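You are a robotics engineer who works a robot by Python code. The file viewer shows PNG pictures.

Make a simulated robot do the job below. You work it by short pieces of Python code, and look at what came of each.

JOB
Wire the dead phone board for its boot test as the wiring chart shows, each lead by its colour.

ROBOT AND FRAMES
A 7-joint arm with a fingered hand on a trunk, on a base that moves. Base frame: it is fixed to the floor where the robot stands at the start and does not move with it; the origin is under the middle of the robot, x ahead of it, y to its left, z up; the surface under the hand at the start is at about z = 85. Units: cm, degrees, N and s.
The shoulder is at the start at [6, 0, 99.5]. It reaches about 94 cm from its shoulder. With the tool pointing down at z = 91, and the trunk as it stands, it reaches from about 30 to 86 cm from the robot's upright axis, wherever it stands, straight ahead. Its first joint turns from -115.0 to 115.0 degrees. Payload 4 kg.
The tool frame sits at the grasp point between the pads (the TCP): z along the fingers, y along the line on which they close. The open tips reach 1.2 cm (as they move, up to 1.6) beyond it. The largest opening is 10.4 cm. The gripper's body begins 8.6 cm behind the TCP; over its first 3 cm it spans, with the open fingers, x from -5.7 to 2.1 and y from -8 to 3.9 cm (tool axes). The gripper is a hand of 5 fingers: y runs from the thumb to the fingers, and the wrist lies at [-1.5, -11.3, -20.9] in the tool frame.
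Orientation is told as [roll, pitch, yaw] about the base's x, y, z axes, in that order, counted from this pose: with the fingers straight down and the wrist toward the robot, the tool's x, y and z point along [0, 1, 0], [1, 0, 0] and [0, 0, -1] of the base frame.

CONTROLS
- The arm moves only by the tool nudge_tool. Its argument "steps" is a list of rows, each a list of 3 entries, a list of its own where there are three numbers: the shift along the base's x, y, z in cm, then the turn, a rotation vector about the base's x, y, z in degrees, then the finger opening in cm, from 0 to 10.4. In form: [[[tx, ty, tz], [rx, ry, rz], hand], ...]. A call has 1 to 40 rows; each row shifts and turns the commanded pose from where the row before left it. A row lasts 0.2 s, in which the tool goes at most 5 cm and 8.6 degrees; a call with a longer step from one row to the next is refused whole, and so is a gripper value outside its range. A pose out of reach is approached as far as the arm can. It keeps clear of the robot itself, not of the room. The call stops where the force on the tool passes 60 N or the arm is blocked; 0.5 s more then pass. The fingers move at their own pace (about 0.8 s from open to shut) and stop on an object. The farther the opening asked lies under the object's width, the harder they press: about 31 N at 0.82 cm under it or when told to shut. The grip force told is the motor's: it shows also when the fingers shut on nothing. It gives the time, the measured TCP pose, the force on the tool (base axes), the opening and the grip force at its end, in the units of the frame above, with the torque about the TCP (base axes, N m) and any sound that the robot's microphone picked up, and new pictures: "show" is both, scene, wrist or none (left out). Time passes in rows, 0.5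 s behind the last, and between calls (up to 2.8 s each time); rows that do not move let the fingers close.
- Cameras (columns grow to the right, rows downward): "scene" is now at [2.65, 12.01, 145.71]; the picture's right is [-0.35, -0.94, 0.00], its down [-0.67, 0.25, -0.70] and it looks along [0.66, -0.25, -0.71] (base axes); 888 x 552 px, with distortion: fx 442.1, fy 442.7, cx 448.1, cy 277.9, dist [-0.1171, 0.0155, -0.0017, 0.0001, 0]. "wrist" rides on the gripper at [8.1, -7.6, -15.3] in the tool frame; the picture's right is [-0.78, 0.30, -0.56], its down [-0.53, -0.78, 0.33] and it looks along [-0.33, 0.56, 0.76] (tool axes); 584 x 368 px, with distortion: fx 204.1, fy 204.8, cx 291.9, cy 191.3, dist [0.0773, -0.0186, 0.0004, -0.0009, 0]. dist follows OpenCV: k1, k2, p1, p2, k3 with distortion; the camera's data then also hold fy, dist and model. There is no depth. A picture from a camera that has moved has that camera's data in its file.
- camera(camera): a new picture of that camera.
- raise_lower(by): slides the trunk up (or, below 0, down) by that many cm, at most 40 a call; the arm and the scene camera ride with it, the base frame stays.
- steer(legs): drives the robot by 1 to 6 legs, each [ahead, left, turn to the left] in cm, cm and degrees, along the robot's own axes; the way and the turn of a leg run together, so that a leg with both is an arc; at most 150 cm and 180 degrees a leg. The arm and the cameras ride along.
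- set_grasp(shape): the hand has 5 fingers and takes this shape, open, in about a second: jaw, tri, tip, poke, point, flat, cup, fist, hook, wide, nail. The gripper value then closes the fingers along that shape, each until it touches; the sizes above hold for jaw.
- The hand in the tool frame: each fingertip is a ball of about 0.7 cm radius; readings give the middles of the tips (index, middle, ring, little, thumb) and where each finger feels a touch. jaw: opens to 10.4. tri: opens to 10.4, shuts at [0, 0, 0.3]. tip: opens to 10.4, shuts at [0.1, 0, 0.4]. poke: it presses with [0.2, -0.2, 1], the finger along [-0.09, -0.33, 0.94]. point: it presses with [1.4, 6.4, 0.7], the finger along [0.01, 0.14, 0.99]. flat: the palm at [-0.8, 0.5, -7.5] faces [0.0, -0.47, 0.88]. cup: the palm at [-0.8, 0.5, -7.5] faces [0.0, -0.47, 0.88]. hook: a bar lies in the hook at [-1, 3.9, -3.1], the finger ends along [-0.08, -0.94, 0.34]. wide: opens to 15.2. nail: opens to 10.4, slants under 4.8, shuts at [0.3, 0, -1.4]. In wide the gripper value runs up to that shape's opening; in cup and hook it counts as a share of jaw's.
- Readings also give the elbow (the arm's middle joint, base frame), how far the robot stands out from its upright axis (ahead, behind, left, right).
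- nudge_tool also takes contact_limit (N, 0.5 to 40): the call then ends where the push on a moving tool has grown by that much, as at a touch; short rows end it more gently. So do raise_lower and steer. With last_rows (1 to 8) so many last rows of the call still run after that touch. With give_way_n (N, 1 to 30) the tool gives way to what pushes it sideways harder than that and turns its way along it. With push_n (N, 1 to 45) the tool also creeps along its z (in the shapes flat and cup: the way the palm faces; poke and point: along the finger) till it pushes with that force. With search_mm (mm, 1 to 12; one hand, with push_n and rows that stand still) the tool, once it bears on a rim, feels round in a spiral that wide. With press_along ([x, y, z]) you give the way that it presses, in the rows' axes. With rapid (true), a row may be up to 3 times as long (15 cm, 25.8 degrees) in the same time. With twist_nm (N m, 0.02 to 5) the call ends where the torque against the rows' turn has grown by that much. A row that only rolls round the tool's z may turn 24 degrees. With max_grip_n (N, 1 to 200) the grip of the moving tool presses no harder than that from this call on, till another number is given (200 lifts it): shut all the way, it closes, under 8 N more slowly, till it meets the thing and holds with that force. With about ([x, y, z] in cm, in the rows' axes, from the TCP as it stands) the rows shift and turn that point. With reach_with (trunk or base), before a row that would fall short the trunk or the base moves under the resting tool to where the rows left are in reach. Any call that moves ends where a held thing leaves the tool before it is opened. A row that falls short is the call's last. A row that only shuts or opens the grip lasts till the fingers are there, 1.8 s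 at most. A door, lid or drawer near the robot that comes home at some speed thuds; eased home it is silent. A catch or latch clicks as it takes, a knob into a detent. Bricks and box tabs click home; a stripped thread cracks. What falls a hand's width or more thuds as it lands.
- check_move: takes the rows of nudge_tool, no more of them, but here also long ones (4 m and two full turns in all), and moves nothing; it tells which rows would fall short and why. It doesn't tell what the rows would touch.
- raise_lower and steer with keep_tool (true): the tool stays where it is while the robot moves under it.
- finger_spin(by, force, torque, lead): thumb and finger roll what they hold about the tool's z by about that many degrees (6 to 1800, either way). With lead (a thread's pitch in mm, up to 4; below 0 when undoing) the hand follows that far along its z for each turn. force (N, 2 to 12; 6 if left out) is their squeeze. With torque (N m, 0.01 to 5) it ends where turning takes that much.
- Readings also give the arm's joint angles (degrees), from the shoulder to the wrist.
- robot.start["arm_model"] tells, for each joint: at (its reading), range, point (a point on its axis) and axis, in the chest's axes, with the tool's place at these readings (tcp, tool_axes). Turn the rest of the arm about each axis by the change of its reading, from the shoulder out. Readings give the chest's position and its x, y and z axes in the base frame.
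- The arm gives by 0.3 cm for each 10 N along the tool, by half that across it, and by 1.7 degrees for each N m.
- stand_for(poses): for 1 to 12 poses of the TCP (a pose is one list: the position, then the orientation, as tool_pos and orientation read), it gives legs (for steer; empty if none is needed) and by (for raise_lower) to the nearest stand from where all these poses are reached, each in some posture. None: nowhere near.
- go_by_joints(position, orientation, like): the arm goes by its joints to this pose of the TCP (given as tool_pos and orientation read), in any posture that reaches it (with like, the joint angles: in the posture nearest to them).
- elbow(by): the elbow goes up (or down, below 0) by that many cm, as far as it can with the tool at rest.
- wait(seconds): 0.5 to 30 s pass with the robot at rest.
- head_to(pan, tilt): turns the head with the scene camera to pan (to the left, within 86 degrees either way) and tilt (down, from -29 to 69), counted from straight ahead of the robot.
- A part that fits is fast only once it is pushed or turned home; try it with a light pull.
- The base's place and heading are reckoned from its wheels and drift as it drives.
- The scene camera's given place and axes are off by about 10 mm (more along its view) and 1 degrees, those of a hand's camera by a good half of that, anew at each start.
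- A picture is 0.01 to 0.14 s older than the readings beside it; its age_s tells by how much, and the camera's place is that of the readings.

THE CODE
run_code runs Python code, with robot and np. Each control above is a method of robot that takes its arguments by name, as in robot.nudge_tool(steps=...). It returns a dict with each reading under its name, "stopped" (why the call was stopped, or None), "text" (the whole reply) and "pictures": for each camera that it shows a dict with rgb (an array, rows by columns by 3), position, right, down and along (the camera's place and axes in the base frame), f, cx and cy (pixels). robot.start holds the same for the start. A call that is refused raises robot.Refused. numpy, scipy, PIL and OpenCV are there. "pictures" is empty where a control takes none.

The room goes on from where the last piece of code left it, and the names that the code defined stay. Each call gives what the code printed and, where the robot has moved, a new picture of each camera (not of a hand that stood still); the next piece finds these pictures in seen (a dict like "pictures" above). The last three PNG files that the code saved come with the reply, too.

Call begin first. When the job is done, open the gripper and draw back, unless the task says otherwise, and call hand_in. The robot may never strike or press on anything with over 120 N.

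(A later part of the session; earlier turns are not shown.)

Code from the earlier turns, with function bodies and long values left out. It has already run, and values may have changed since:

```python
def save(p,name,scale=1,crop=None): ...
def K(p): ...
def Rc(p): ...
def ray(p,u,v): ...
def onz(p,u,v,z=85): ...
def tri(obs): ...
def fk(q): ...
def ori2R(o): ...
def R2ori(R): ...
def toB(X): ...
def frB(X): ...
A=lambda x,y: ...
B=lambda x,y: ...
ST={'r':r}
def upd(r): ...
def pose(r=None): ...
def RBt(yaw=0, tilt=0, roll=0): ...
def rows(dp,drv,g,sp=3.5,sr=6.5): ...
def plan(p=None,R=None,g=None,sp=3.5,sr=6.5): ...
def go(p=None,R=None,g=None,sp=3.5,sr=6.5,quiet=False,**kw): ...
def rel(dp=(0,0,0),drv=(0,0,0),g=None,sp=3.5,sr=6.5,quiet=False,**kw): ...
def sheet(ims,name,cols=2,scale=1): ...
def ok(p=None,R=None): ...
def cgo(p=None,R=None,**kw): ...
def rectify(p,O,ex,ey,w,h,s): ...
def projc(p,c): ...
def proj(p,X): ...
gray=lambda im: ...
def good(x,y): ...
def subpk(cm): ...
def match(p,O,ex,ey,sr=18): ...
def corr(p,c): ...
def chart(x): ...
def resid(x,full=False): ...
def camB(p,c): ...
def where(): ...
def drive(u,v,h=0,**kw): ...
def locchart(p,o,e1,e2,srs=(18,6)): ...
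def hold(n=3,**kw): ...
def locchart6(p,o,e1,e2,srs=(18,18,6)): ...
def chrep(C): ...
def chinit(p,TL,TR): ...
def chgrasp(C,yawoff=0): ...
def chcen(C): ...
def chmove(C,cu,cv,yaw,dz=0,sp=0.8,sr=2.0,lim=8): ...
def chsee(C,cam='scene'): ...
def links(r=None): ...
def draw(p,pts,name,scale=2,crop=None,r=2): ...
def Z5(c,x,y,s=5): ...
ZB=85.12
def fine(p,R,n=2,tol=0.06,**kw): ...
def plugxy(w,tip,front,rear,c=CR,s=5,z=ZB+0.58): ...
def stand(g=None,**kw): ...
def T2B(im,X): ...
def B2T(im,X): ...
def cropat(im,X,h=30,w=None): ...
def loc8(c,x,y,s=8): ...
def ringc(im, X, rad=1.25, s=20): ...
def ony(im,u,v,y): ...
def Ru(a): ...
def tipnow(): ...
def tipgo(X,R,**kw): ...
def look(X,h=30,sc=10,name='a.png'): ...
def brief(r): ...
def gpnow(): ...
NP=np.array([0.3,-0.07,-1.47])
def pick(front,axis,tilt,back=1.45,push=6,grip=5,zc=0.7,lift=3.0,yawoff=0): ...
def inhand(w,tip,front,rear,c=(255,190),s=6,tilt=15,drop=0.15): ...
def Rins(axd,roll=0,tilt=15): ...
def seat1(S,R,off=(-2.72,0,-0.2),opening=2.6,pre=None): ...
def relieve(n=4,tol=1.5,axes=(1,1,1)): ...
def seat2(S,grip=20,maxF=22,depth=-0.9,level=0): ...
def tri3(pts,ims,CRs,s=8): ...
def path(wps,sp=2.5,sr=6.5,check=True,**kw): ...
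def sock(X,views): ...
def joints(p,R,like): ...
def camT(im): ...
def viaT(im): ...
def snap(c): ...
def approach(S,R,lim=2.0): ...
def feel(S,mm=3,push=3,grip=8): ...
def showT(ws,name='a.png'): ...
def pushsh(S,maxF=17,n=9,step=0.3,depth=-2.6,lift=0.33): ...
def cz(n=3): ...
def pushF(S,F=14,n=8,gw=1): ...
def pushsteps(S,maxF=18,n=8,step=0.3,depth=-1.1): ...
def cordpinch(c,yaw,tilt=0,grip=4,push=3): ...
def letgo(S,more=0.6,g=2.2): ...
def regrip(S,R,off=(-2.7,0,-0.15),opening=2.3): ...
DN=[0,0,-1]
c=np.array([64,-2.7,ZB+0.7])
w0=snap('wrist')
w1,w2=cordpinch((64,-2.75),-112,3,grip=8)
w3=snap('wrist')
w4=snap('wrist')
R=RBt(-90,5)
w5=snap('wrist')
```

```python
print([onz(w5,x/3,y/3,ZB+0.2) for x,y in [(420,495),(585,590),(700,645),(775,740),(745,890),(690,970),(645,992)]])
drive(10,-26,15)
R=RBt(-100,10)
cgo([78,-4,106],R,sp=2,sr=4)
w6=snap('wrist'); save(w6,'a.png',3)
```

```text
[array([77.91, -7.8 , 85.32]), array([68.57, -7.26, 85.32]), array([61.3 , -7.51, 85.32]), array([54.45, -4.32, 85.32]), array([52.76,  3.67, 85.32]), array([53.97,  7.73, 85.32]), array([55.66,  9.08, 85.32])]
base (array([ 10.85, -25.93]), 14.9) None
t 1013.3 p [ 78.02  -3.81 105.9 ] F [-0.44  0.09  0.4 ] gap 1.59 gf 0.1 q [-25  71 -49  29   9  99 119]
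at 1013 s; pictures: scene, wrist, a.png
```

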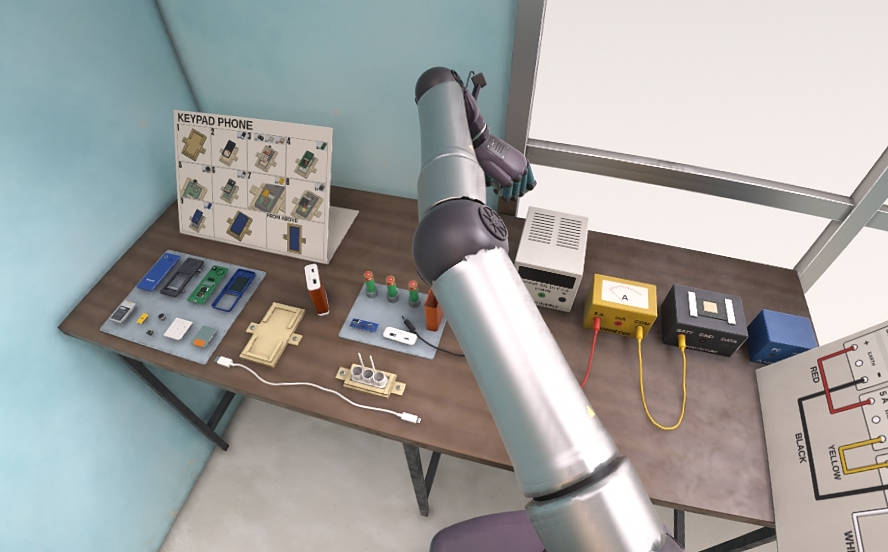

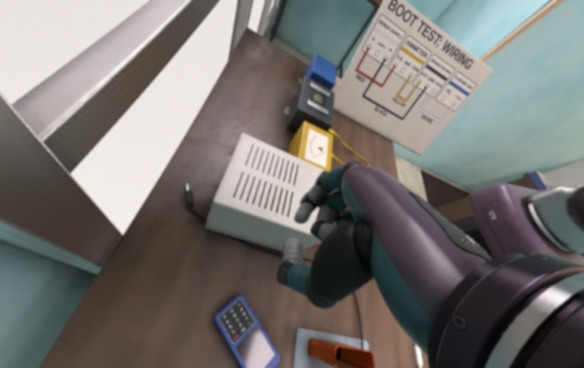

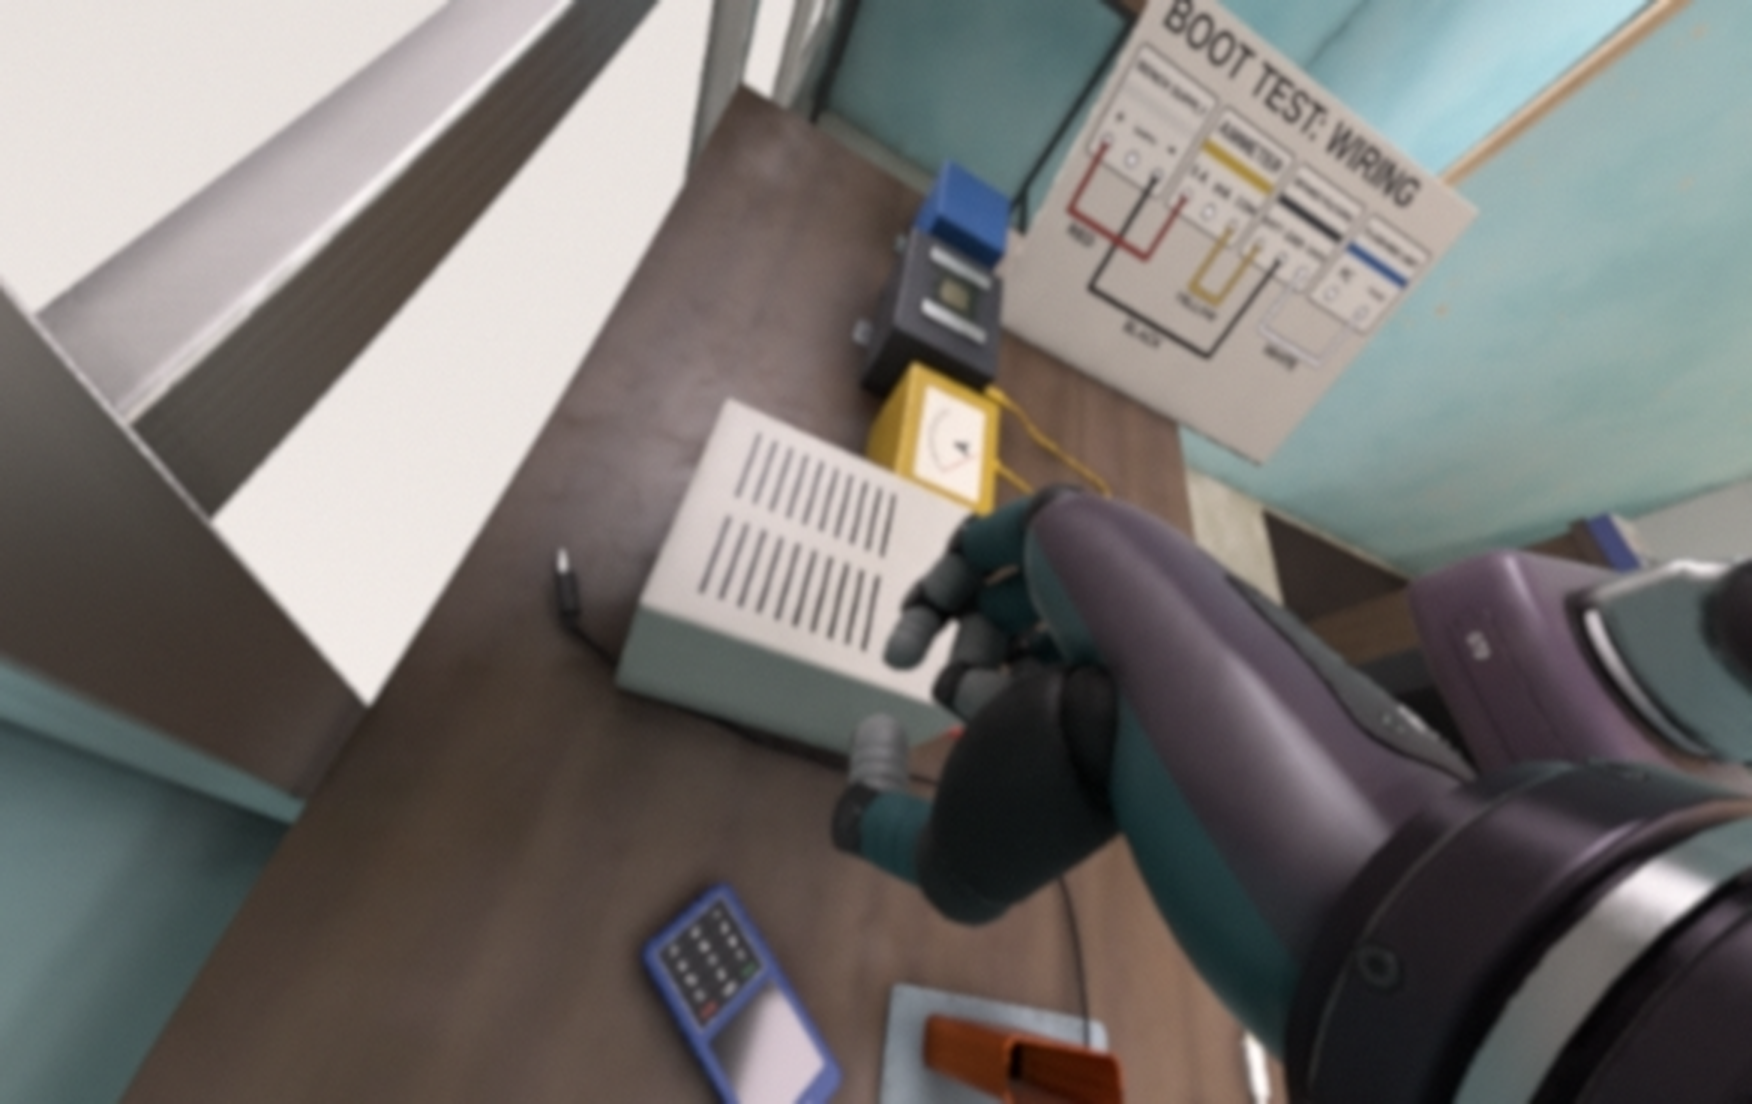

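```python
for x,y,z in [(562,548,.6),(565,575,.6),(570,613,.6),(578,632,.3),(617,665,.2),(619,687,.5),(643,603,12.9),(728,400,12.9),(368,706,0),(295,825,0),(742,85,0),(650,948,1),(722,886,1),(840,1072,1)]:
    print((x,y),onz(w6,x/3,y/3,ZB+z))
save(draw(w6,[],None,8,(165,160,265,260)),'a.png')
```

```text
(562, 548) [ 91.12 -15.54  85.72]
(565, 575) [ 90.34 -13.92  85.72]
(570, 613) [ 89.25 -11.75  85.72]
(578, 632) [ 88.48 -10.89  85.42]
(617, 665) [85.87 -9.64 85.32]
(619, 687) [85.33 -8.34 85.62]
(643, 603) [85.54 -8.3  98.02]
(728, 400) [ 85.18 -20.51  98.02]
(368, 706) [95.62 -4.68 85.12]
(295, 825) [95.6   0.68 85.12]
(742, 85) [ 94.22 -73.56  85.12]
(650, 948) [79.6   3.55 86.12]
(722, 886) [76.88  0.52 86.12]
(840, 1072) [68.71  7.43 86.12]
at 1013 s; pictures: a.png
```

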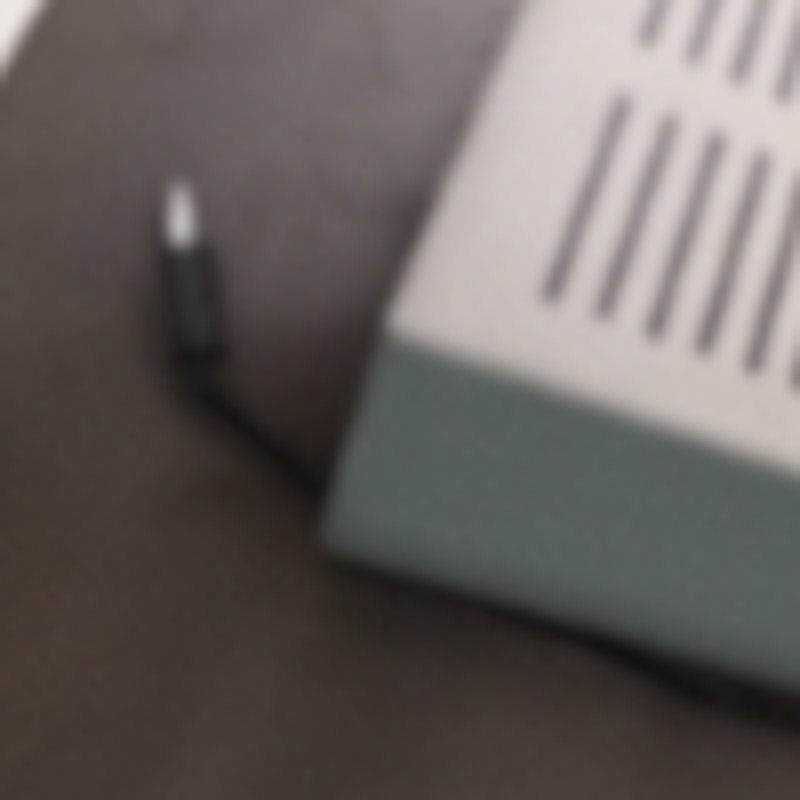

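```python
cgo([66,-10,108],RBt(-50,0,10),sp=2.5,sr=5)
Rs=RBt(0,0,25)
cgo([66,-14,108],Rs,sp=2.5,sr=5)
r=upd(robot.set_grasp(shape='poke')); print(r['fingertips'],r['finger_gap'])
drive(20,-25,0)
print(ST['r']['chest position'],links())
s=snap('scene'); save(s,'a.png',2)
```

```text
t 1016.0 p [ 65.9  -10.   108.05] F [ 0.09  0.44 -0.3 ] gap 1.59 gf 0.1 q [-39  34 -44  89  -3  54  69] 
t 1018.8 p [ 65.89 -13.96 108.08] F [ 0.71 -0.33 -0.3 ] gap 1.59 gf 0.0 q [-10  30 -20  84  10  56   3] 
[[0.18, 0.58, 0.45], [-0.88, -0.24, -4.06], [-2.48, -0.67, -5.03], [-3.84, -0.85, -5.56], [1.0, 0.14, -3.84]] 0.0
base (array([ 19.52, -25.75]), -0.09999999999999964) None
[12.04, -30.52, 115.01] [[ 25.46 -26.38 105.01]
 [ 25.47 -26.37 115.01]
 [ 30.69 -25.48 124.08]
 [ 42.87 -23.4  145.24]
 [ 52.98 -25.59 140.95]
 [ 74.46 -30.23 131.83]
 [ 75.85 -30.64 124.97]]
at 1022 s; pictures: scene, wrist, a.png
```

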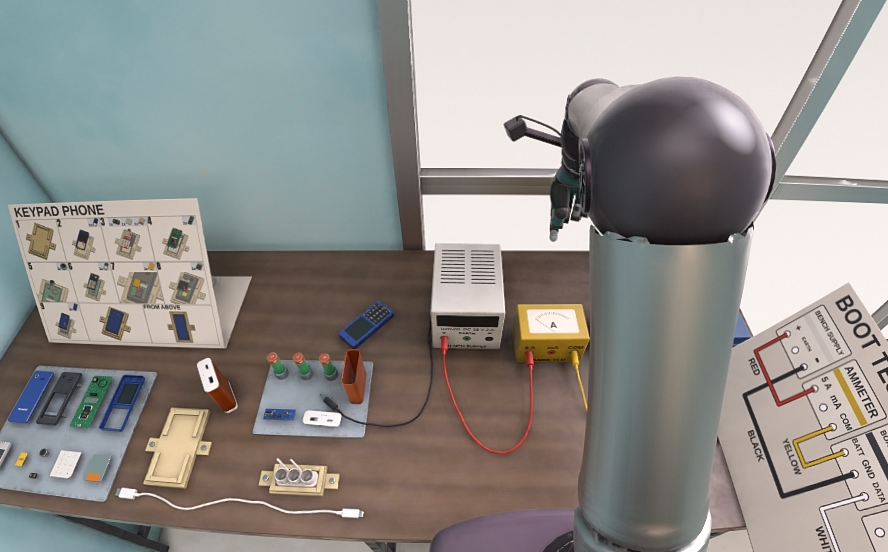

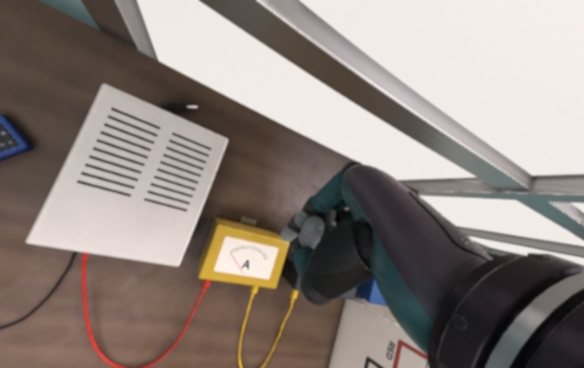

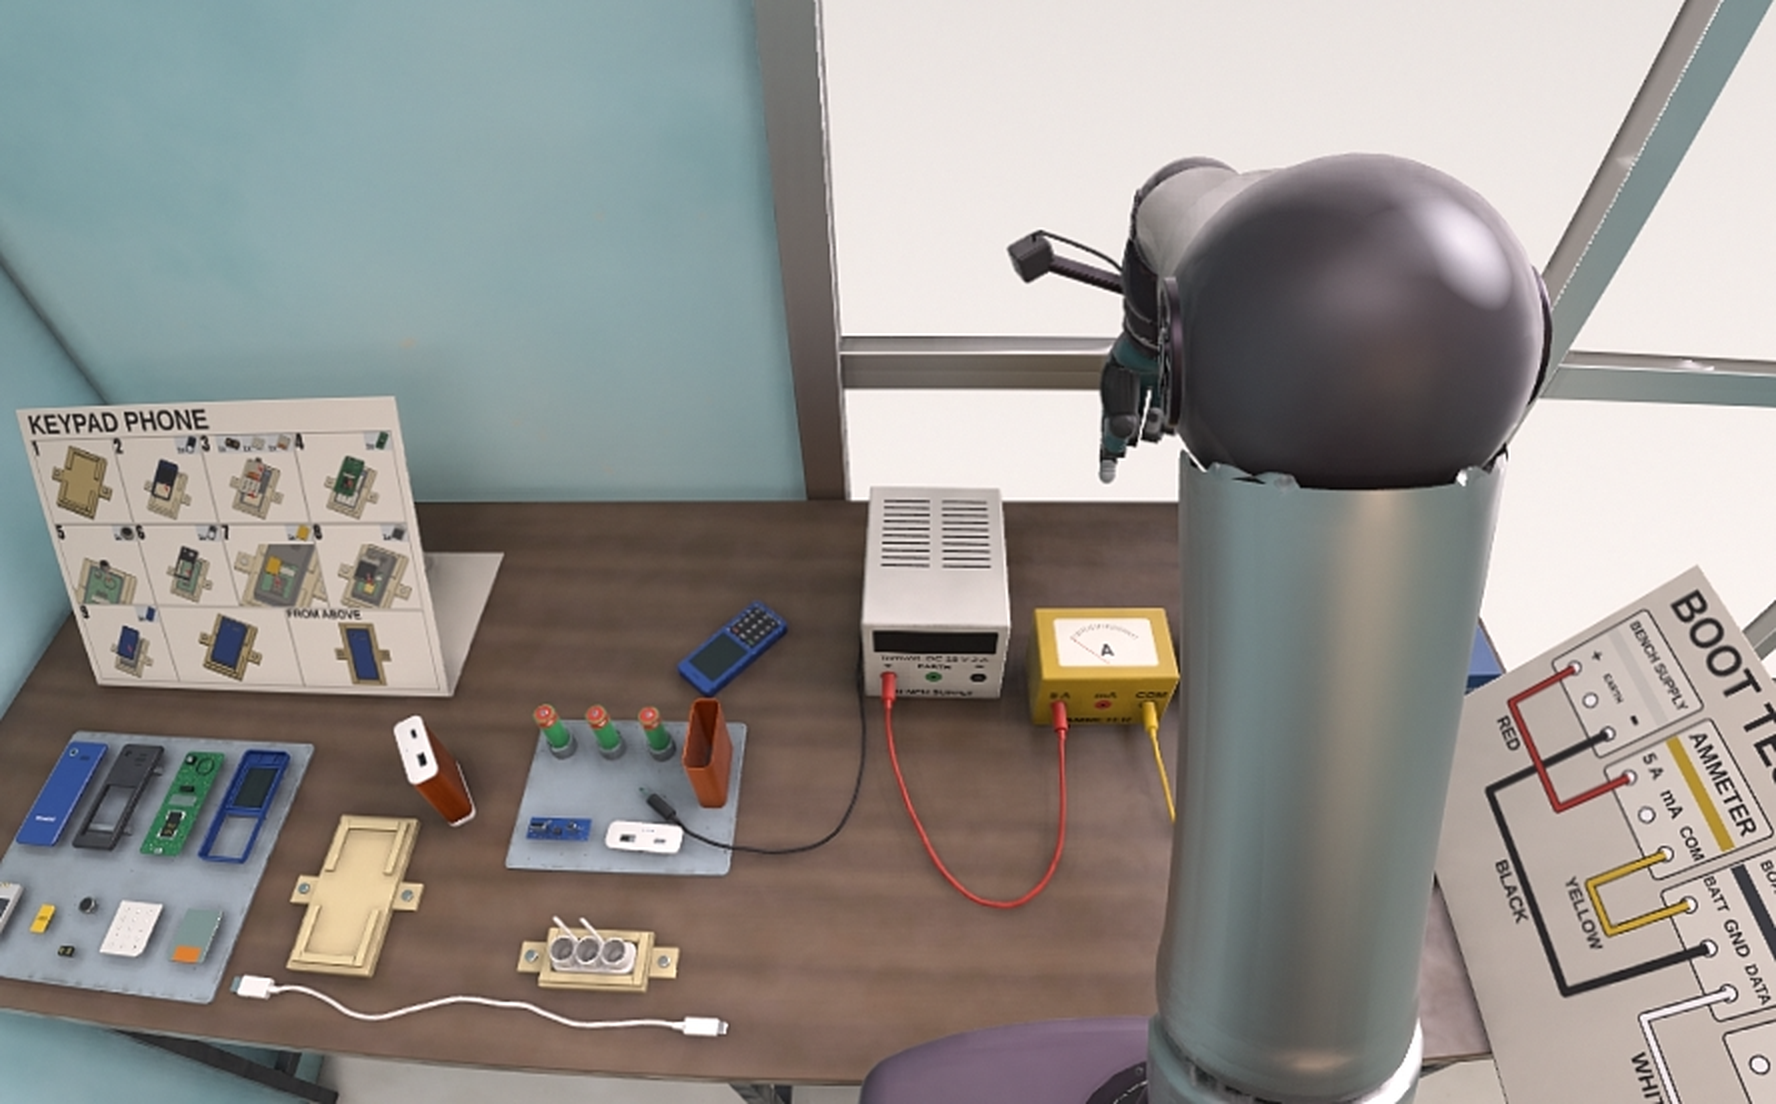

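```python
r=hold(3); FT=np.array(r['fingertips'][0]); print(FT)
def ftip(): p,R=pose(); return p+R@np.array(ST['r']['fingertips'][0])
T0=np.array([87.7,-14,ZB+0.75])
cgo(T0+[0,0,15.5]-Rs@FT,Rs,sp=1.5,sr=4,contact_limit=4)
print(ftip(),links())
print(ok(T0-Rs@FT,Rs), ok(np.array([88.5,-3,ZB+.7])-Rs@FT,Rs))
w=snap('wrist'); save(draw(w,[T0,[89.25,-11.75,85.7],[91.12,-15.54,85.7],[85.4,-8.3,98],[85.2,-20.5,98]],None,4,(130,60,400,300)),'a.png')
```

```text
t 1027.5 p [ 76.31 -29.2  108.15] F [ 0.02 -0.19 -0.16] gap 0.0 gf 0.0 q [-10  30 -20  84  10  56   3] 
[0.23 0.1  0.22]
t 1036.0 p [ 87.58 -14.17 101.63] F [-0.14 -0.24 -0.1 ] gap 0.0 gf 0.1 q [-16  54 -13  54  10  61   6] 
[ 87.58 -13.95 101.39] [[ 25.49 -26.15 105.06]
 [ 25.5  -26.14 115.06]
 [ 33.65 -23.82 121.26]
 [ 52.68 -18.41 135.73]
 [ 63.34 -17.52 132.42]
 [ 86.   -15.62 125.39]
 [ 87.46 -15.63 118.54]]
True True
at 1036 s; pictures: scene, wrist, a.png
```

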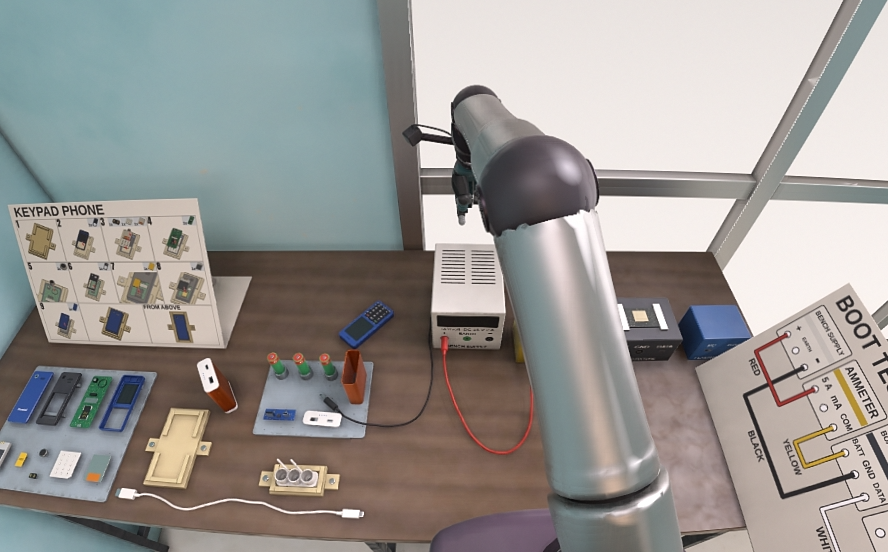

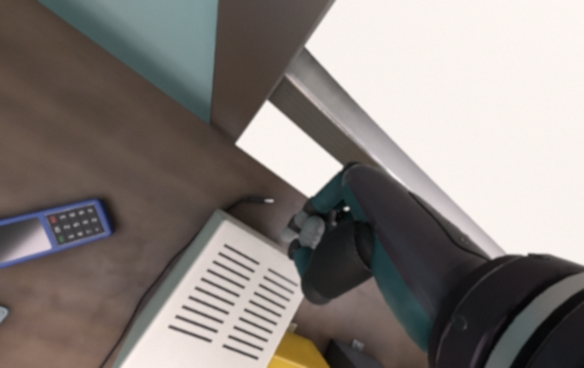

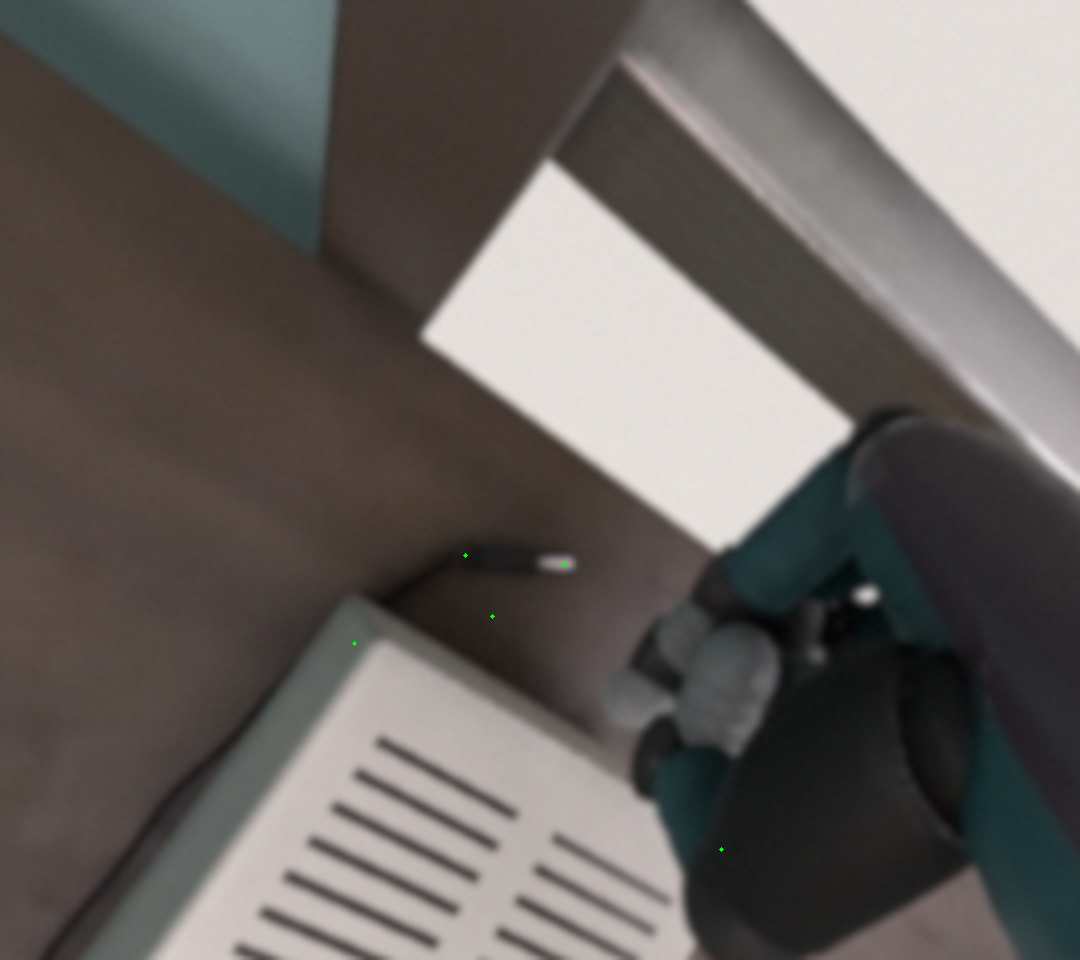

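```python
T0=np.array([87.9,-14.3,ZB+0.75])
r=go(T0+[0,0,7]-Rs@FT,Rs,sp=0.7,contact_limit=2.5); print(ftip()); wa=snap('wrist')
if not r['stopped']:
    r=go(T0+[0,0,0.5]-Rs@FT,Rs,sp=0.5,contact_limit=2.5); print(ftip())
wb=snap('wrist')
sheet([draw(i,[T0],None,3,(170,100,430,330)) for i in (wa,wb)],'a.png',2)
```

```text
t 1039.8 p [ 88.06 -14.49  92.98] F [-0.79  0.62  0.  ] gap 0.0 gf 0.0 q [-15  61 -12  56  10  52   5] 
[ 88.06 -14.26  92.74]
t 1041.4 p [ 88.04 -14.37  91.45] F [1.45 0.39 0.5 ] gap 0.0 gf 0.1 q [-15  62 -12  56  10  51   5] stopped in row 5: the force on the tool changed by as much as was asked touch: [-, -, -, -, [0.01, -4.77, -4.39]]
[ 88.04 -14.14  91.21]
at 1041 s; pictures: scene, wrist, a.png
```

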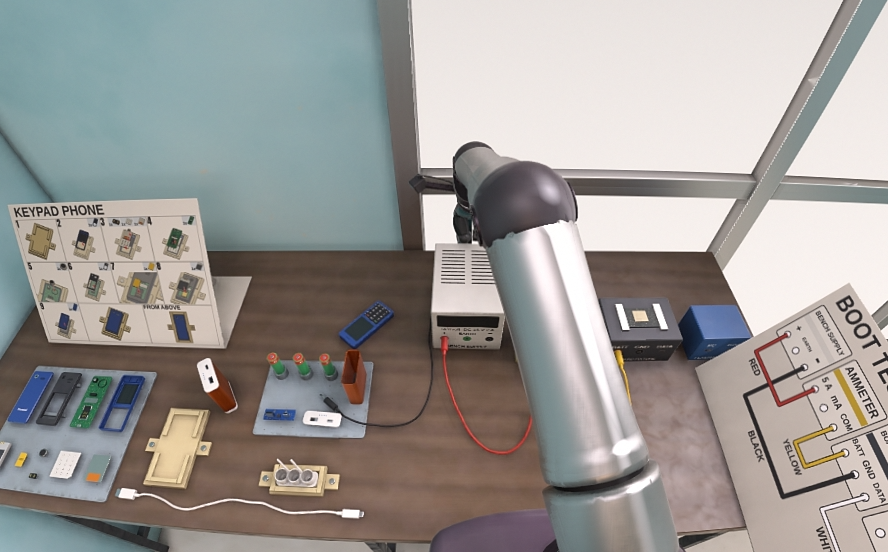

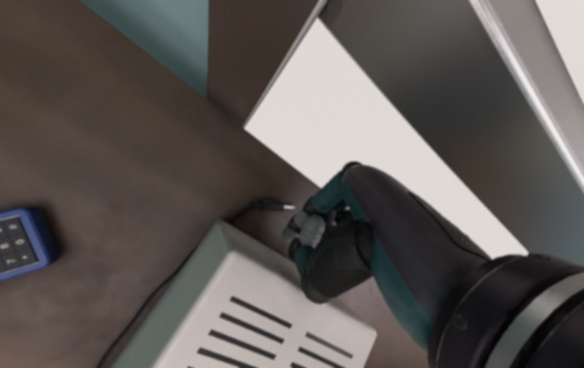

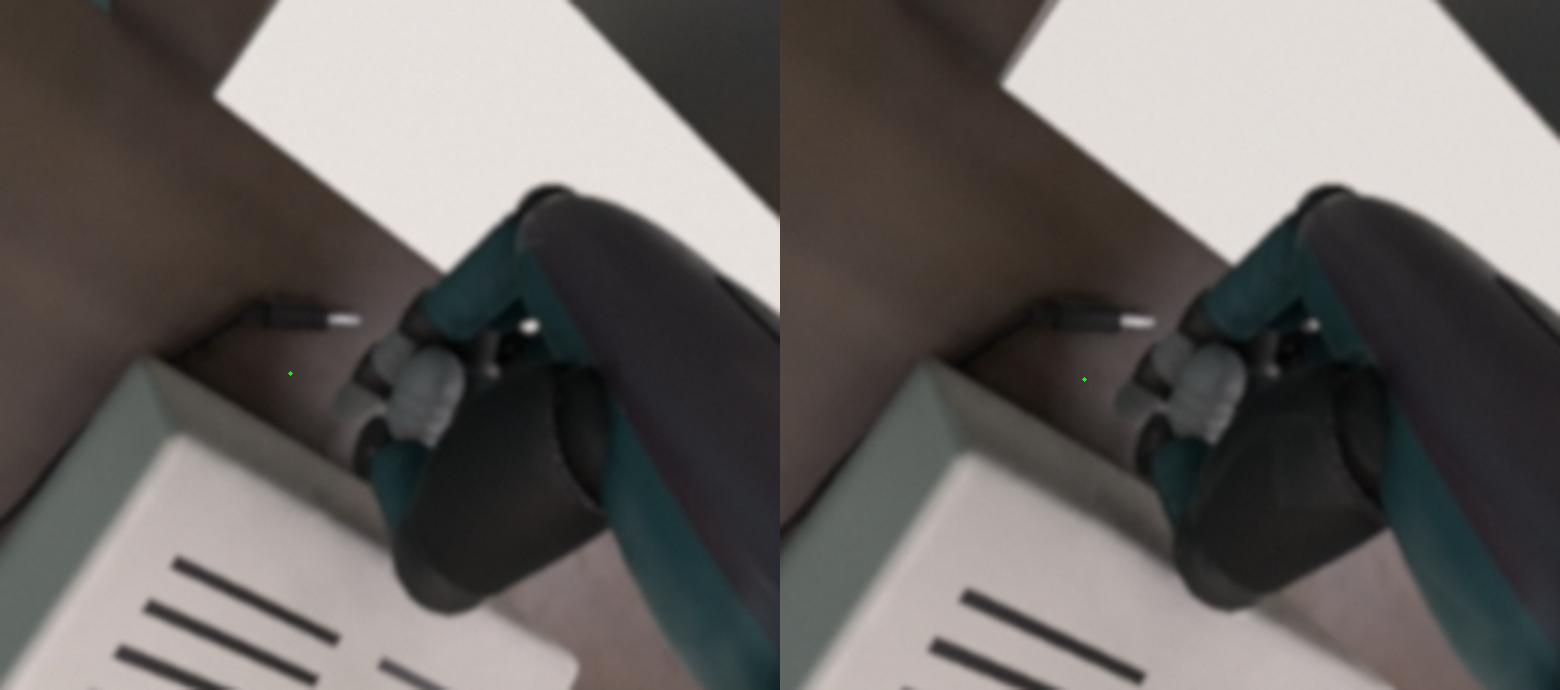

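```python
rel([0.75,-0.9,0.3],sp=0.4,quiet=True); print(ftip())
T0=np.array([88.75,-15.2,ZB+0.7])
r=go(T0+[0,0,0.5]-Rs@FT,Rs,sp=0.5,contact_limit=2.5); print(ftip())
wa=snap('wrist')
if not r['stopped']:
    r=rel([0,0,-1],sp=0.15,contact_limit=1.5); print(ftip())
wb=snap('wrist')
sheet([draw(i,[T0],None,3,(170,100,430,330)) for i in (wa,wb)],'a.png',2)
```

```text
[ 88.66 -15.2   91.39]
t 1045.3 p [ 88.69 -15.29  86.49] F [ 0.15 -0.17  0.  ] gap 0.0 gf 0.0 q [-13  68 -10  53  11  47   3] 
[ 88.68 -15.05  86.25]
t 1047.2 p [ 88.91 -15.27  86.07] F [-0.3   0.33 -0.7 ] gap 0.0 gf 0.1 q [-13  69 -10  53  11  47   3] stopped in row 7: the force on the tool changed by as much as was asked
[ 88.81 -15.12  85.79]
at 1047 s; pictures: scene, wrist, a.png
```

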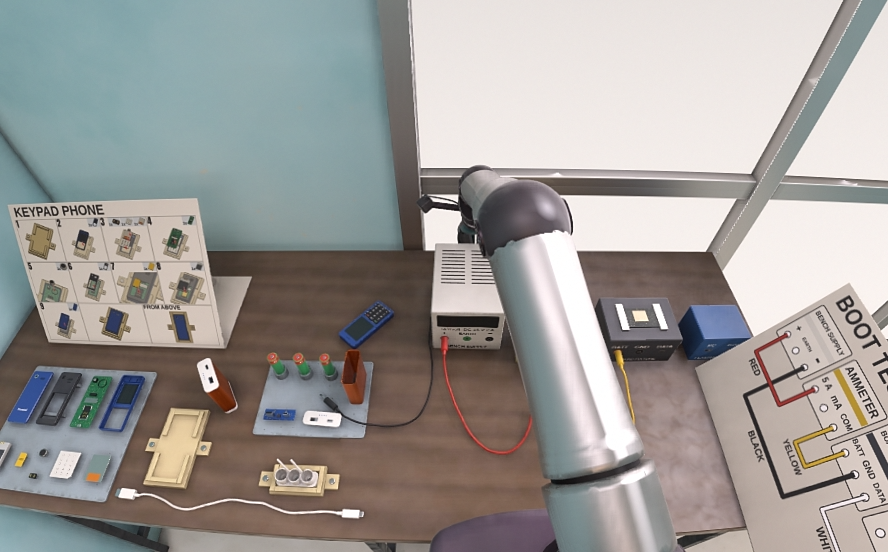

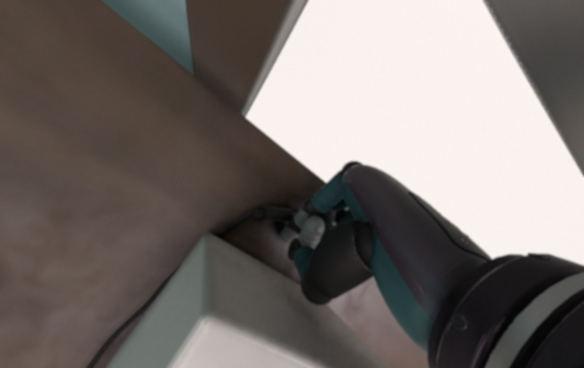

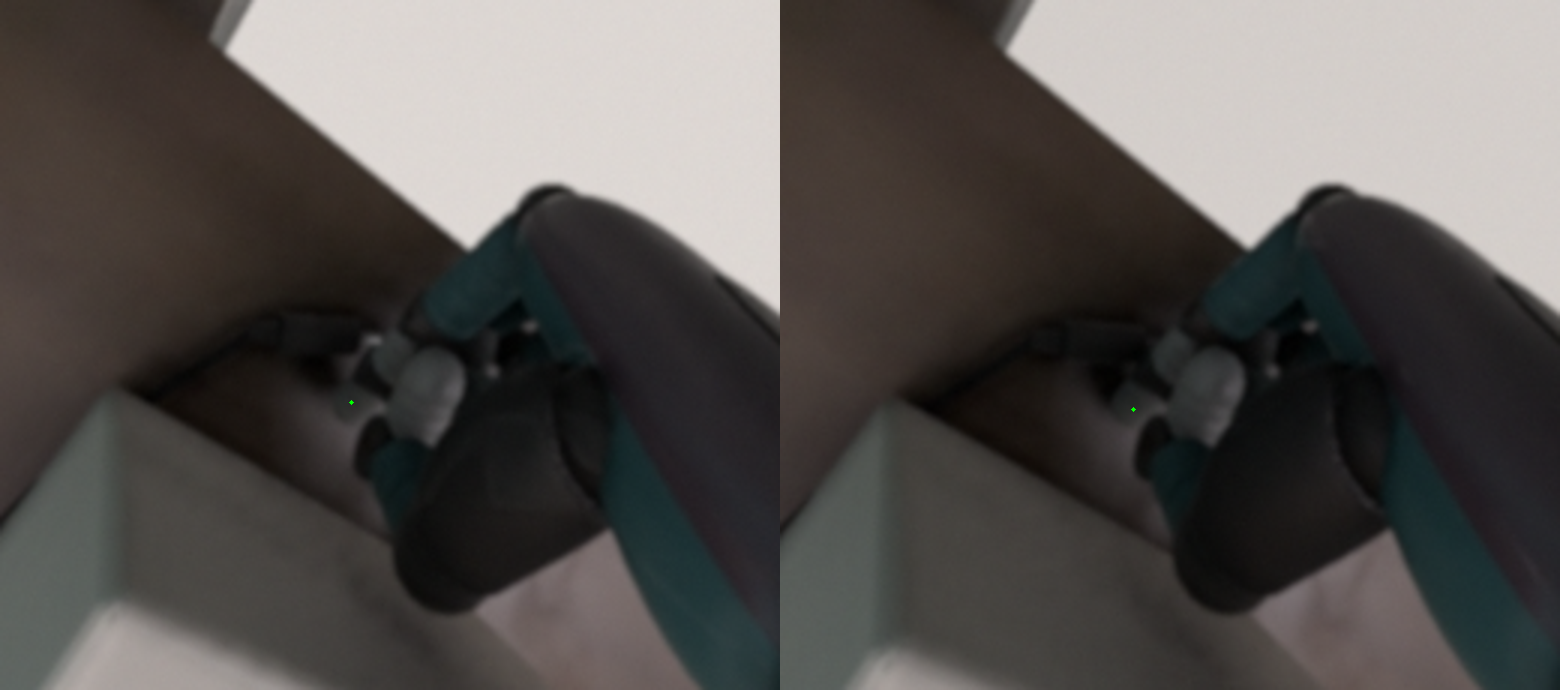

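```python
WS=[]
for i in range(3):
    r=rel([0.0,3,-0.03],sp=0.4,contact_limit=4); print(ftip()); WS.append(snap('wrist'))
    if r['stopped']: break
sheet([draw(i,[],None,3,(170,130,370,300)) for i in WS],'a.png',3)
```

```text
t 1049.2 p [ 88.88 -12.24  86.32] F [-0.12 -0.34 -0.4 ] gap 0.0 gf 0.1 q [-16  69 -11  51  10  48   6] 
[ 88.71 -11.94  86.09]
t 1051.5 p [88.8  -9.34 86.1 ] F [0.09 0.44 0.4 ] gap 0.0 gf 0.0 q [-18  71 -11  48  10  50  10] 
[88.57 -8.98 85.81]
t 1053.5 p [88.8  -6.36 86.21] F [ 0.01 -0.41 -0.3 ] gap 0.0 gf 0.0 q [-21  72 -12  45  10  52  13] 
[88.57 -6.   85.92]
at 1054 s; pictures: scene, wrist, a.png
```

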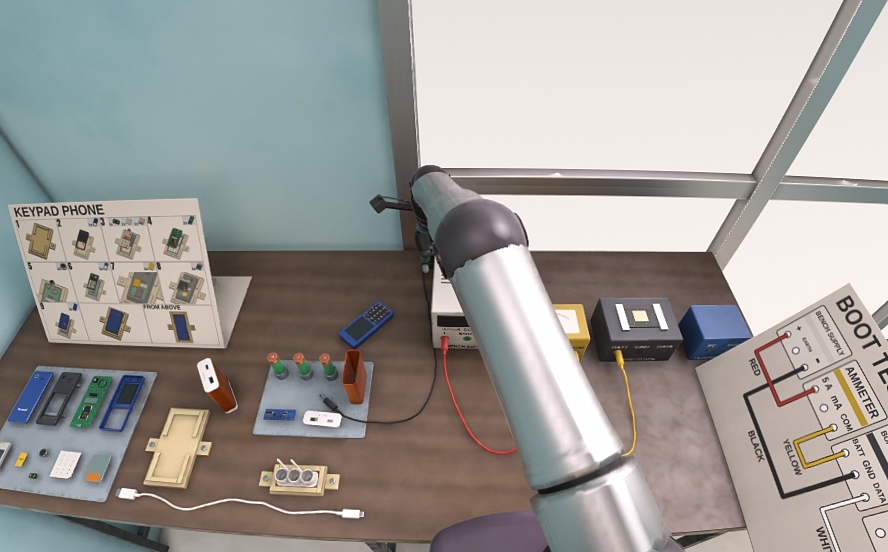

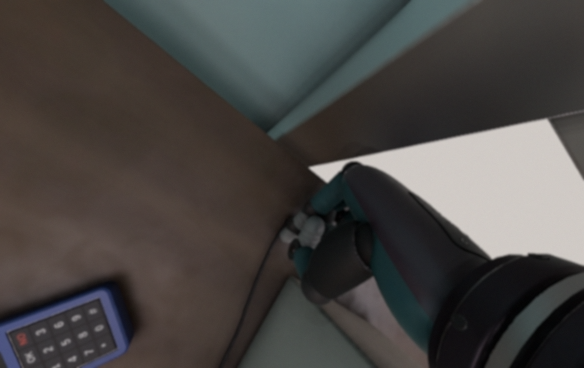

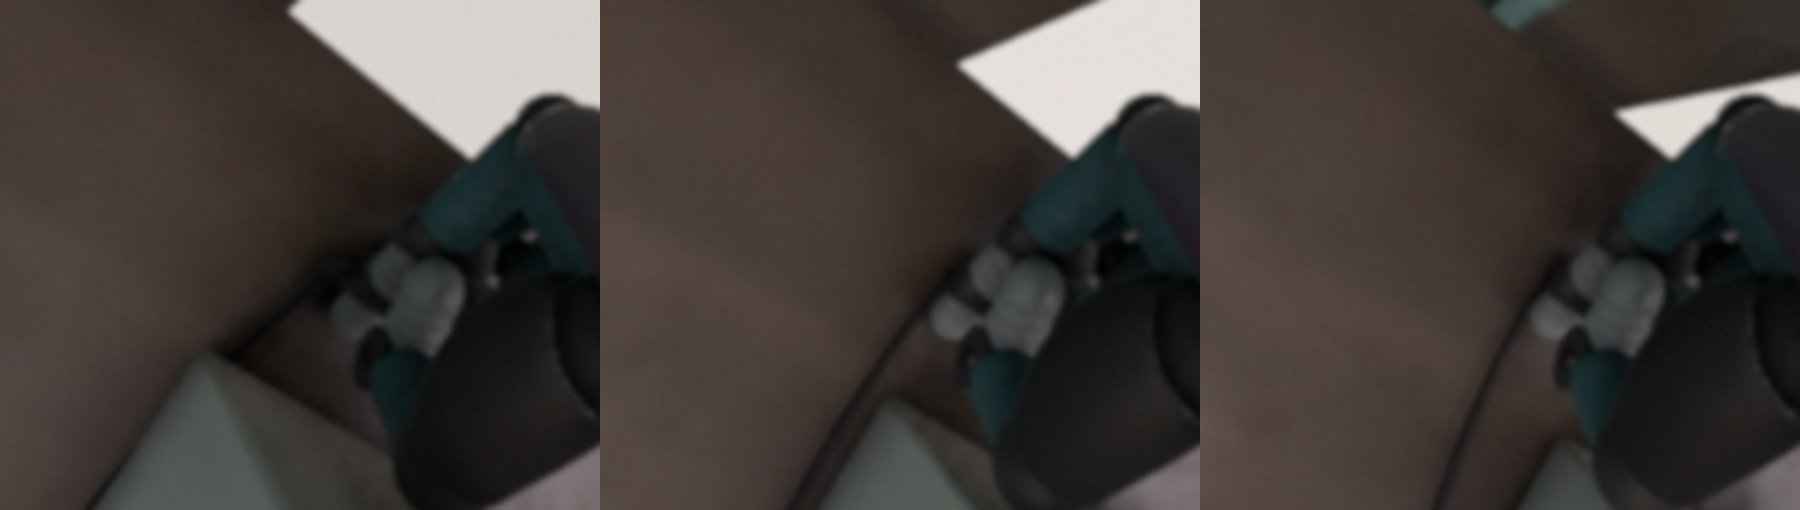

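```python
p,R=pose()
if ok(p+[-0.3,4,0],R): r=rel([-0.3,4,-0.03],sp=0.4,contact_limit=4)
print(ftip())
rel([-0.3,-0.8,0.5],sp=0.4,quiet=True)
rel([-1,0,6],sp=1,contact_limit=4)
rel([-4,0,9],sp=1.5,contact_limit=4)
w=snap('wrist'); save(w,'a.png',3)
```

```text
t 1056.2 p [88.66 -2.28 86.24] F [ 0.54 -0.48 -0.2 ] gap 0.0 gf 0.0 q [-24  74 -12  40   9  54  17] 
[88.43 -1.92 85.95]
t 1060.4 p [87.3  -3.16 92.75] F [-0.44  0.09  0.4 ] gap 0.0 gf 0.2 q [-25  65 -12  48   9  56  16] 
t 1064.9 p [ 83.27  -3.11 101.67] F [ 0.66 -0.13 -0.5 ] gap 0.0 gf 0.0 q [-27  51 -13  59   7  59  16]
at 1065 s; pictures: scene, wrist, a.png
```

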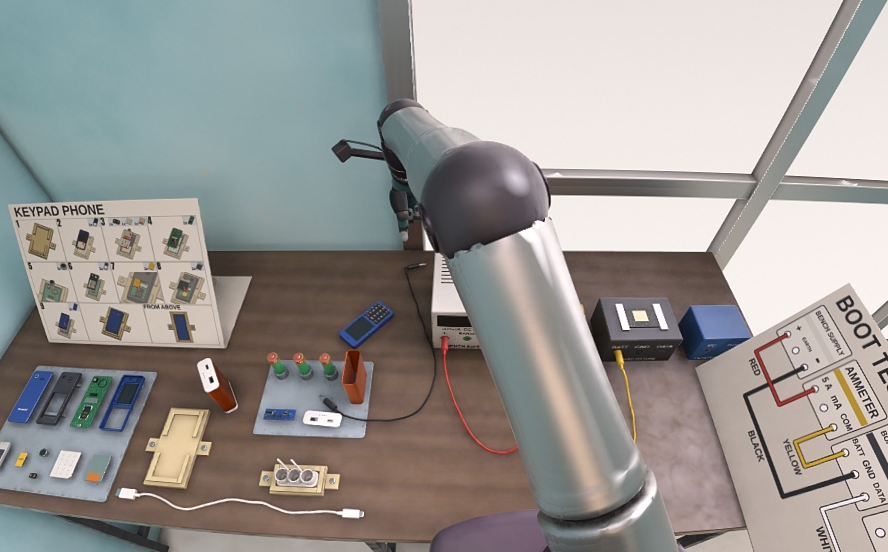

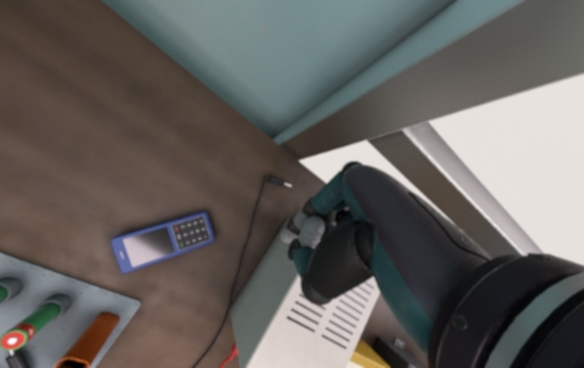

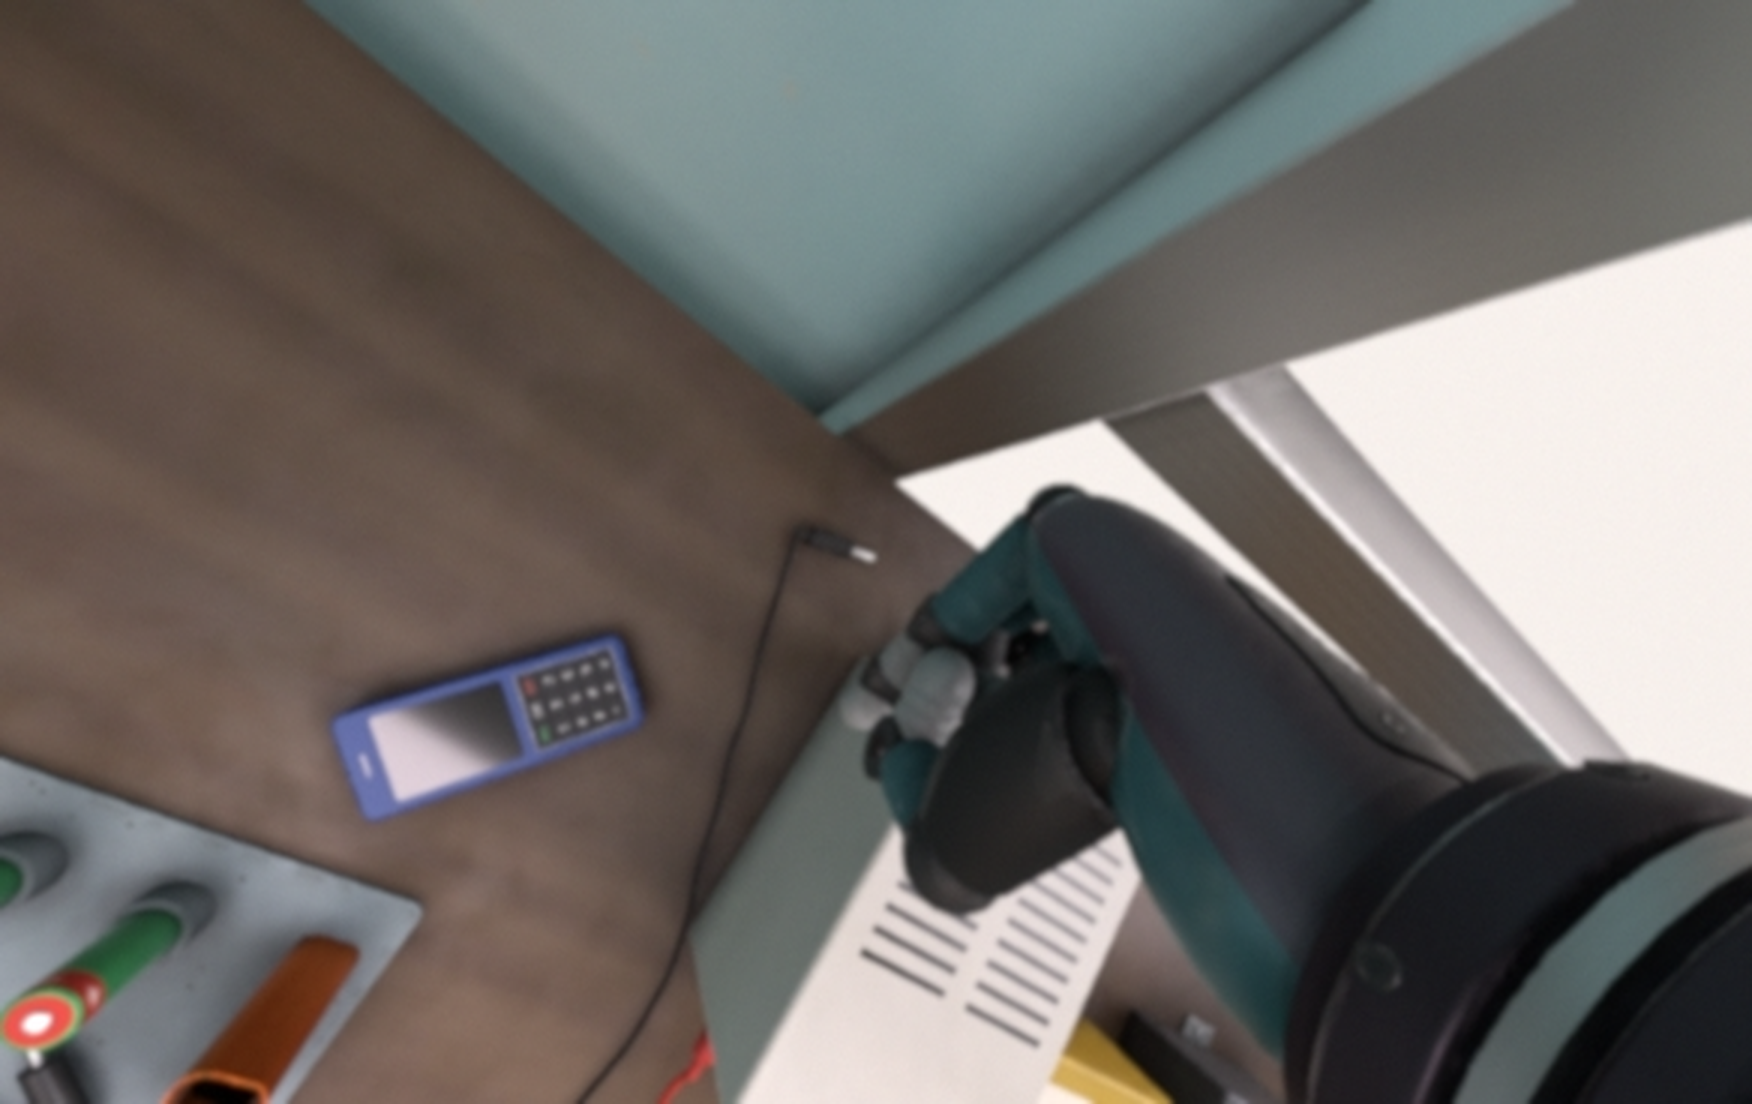

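```python
cgo([76,-6,104],RBt(0,0,5),sp=2.5,sr=4)
drive(5,-24,0)
upd(robot.set_grasp(shape='nail')); rel(g=1.6,quiet=True)
R=RBt(0,8)
cgo([53,-2,97],R,sp=2,sr=4)
w=snap('wrist'); save(w,'a.png',3); print(links())
```

```text
t 1066.7 p [ 76.01  -5.88 104.09] F [-0.52 -0.76 -1.2 ] gap 0.0 gf 0.1 q [-42  30 -23  97  -3  26  26] 
base (array([  5.15, -24.29]), -0.09999999999999964) None
t 1073.3 p [52.91 -2.1  97.15] F [ 0.77  0.21 -0.5 ] gap 1.7 gf 0.1 q [-56  29 -30 119  -1  -1  38] 
[[ 11.08 -24.34 105.09]
 [ 11.08 -24.33 115.09]
 [ 13.94 -20.02 124.24]
 [ 20.63  -9.98 145.57]
 [ 27.3   -8.86 136.63]
 [ 41.44  -6.46 117.65]
 [ 45.67  -5.7  112.11]]
at 1073 s; pictures: scene, wrist, a.png
```

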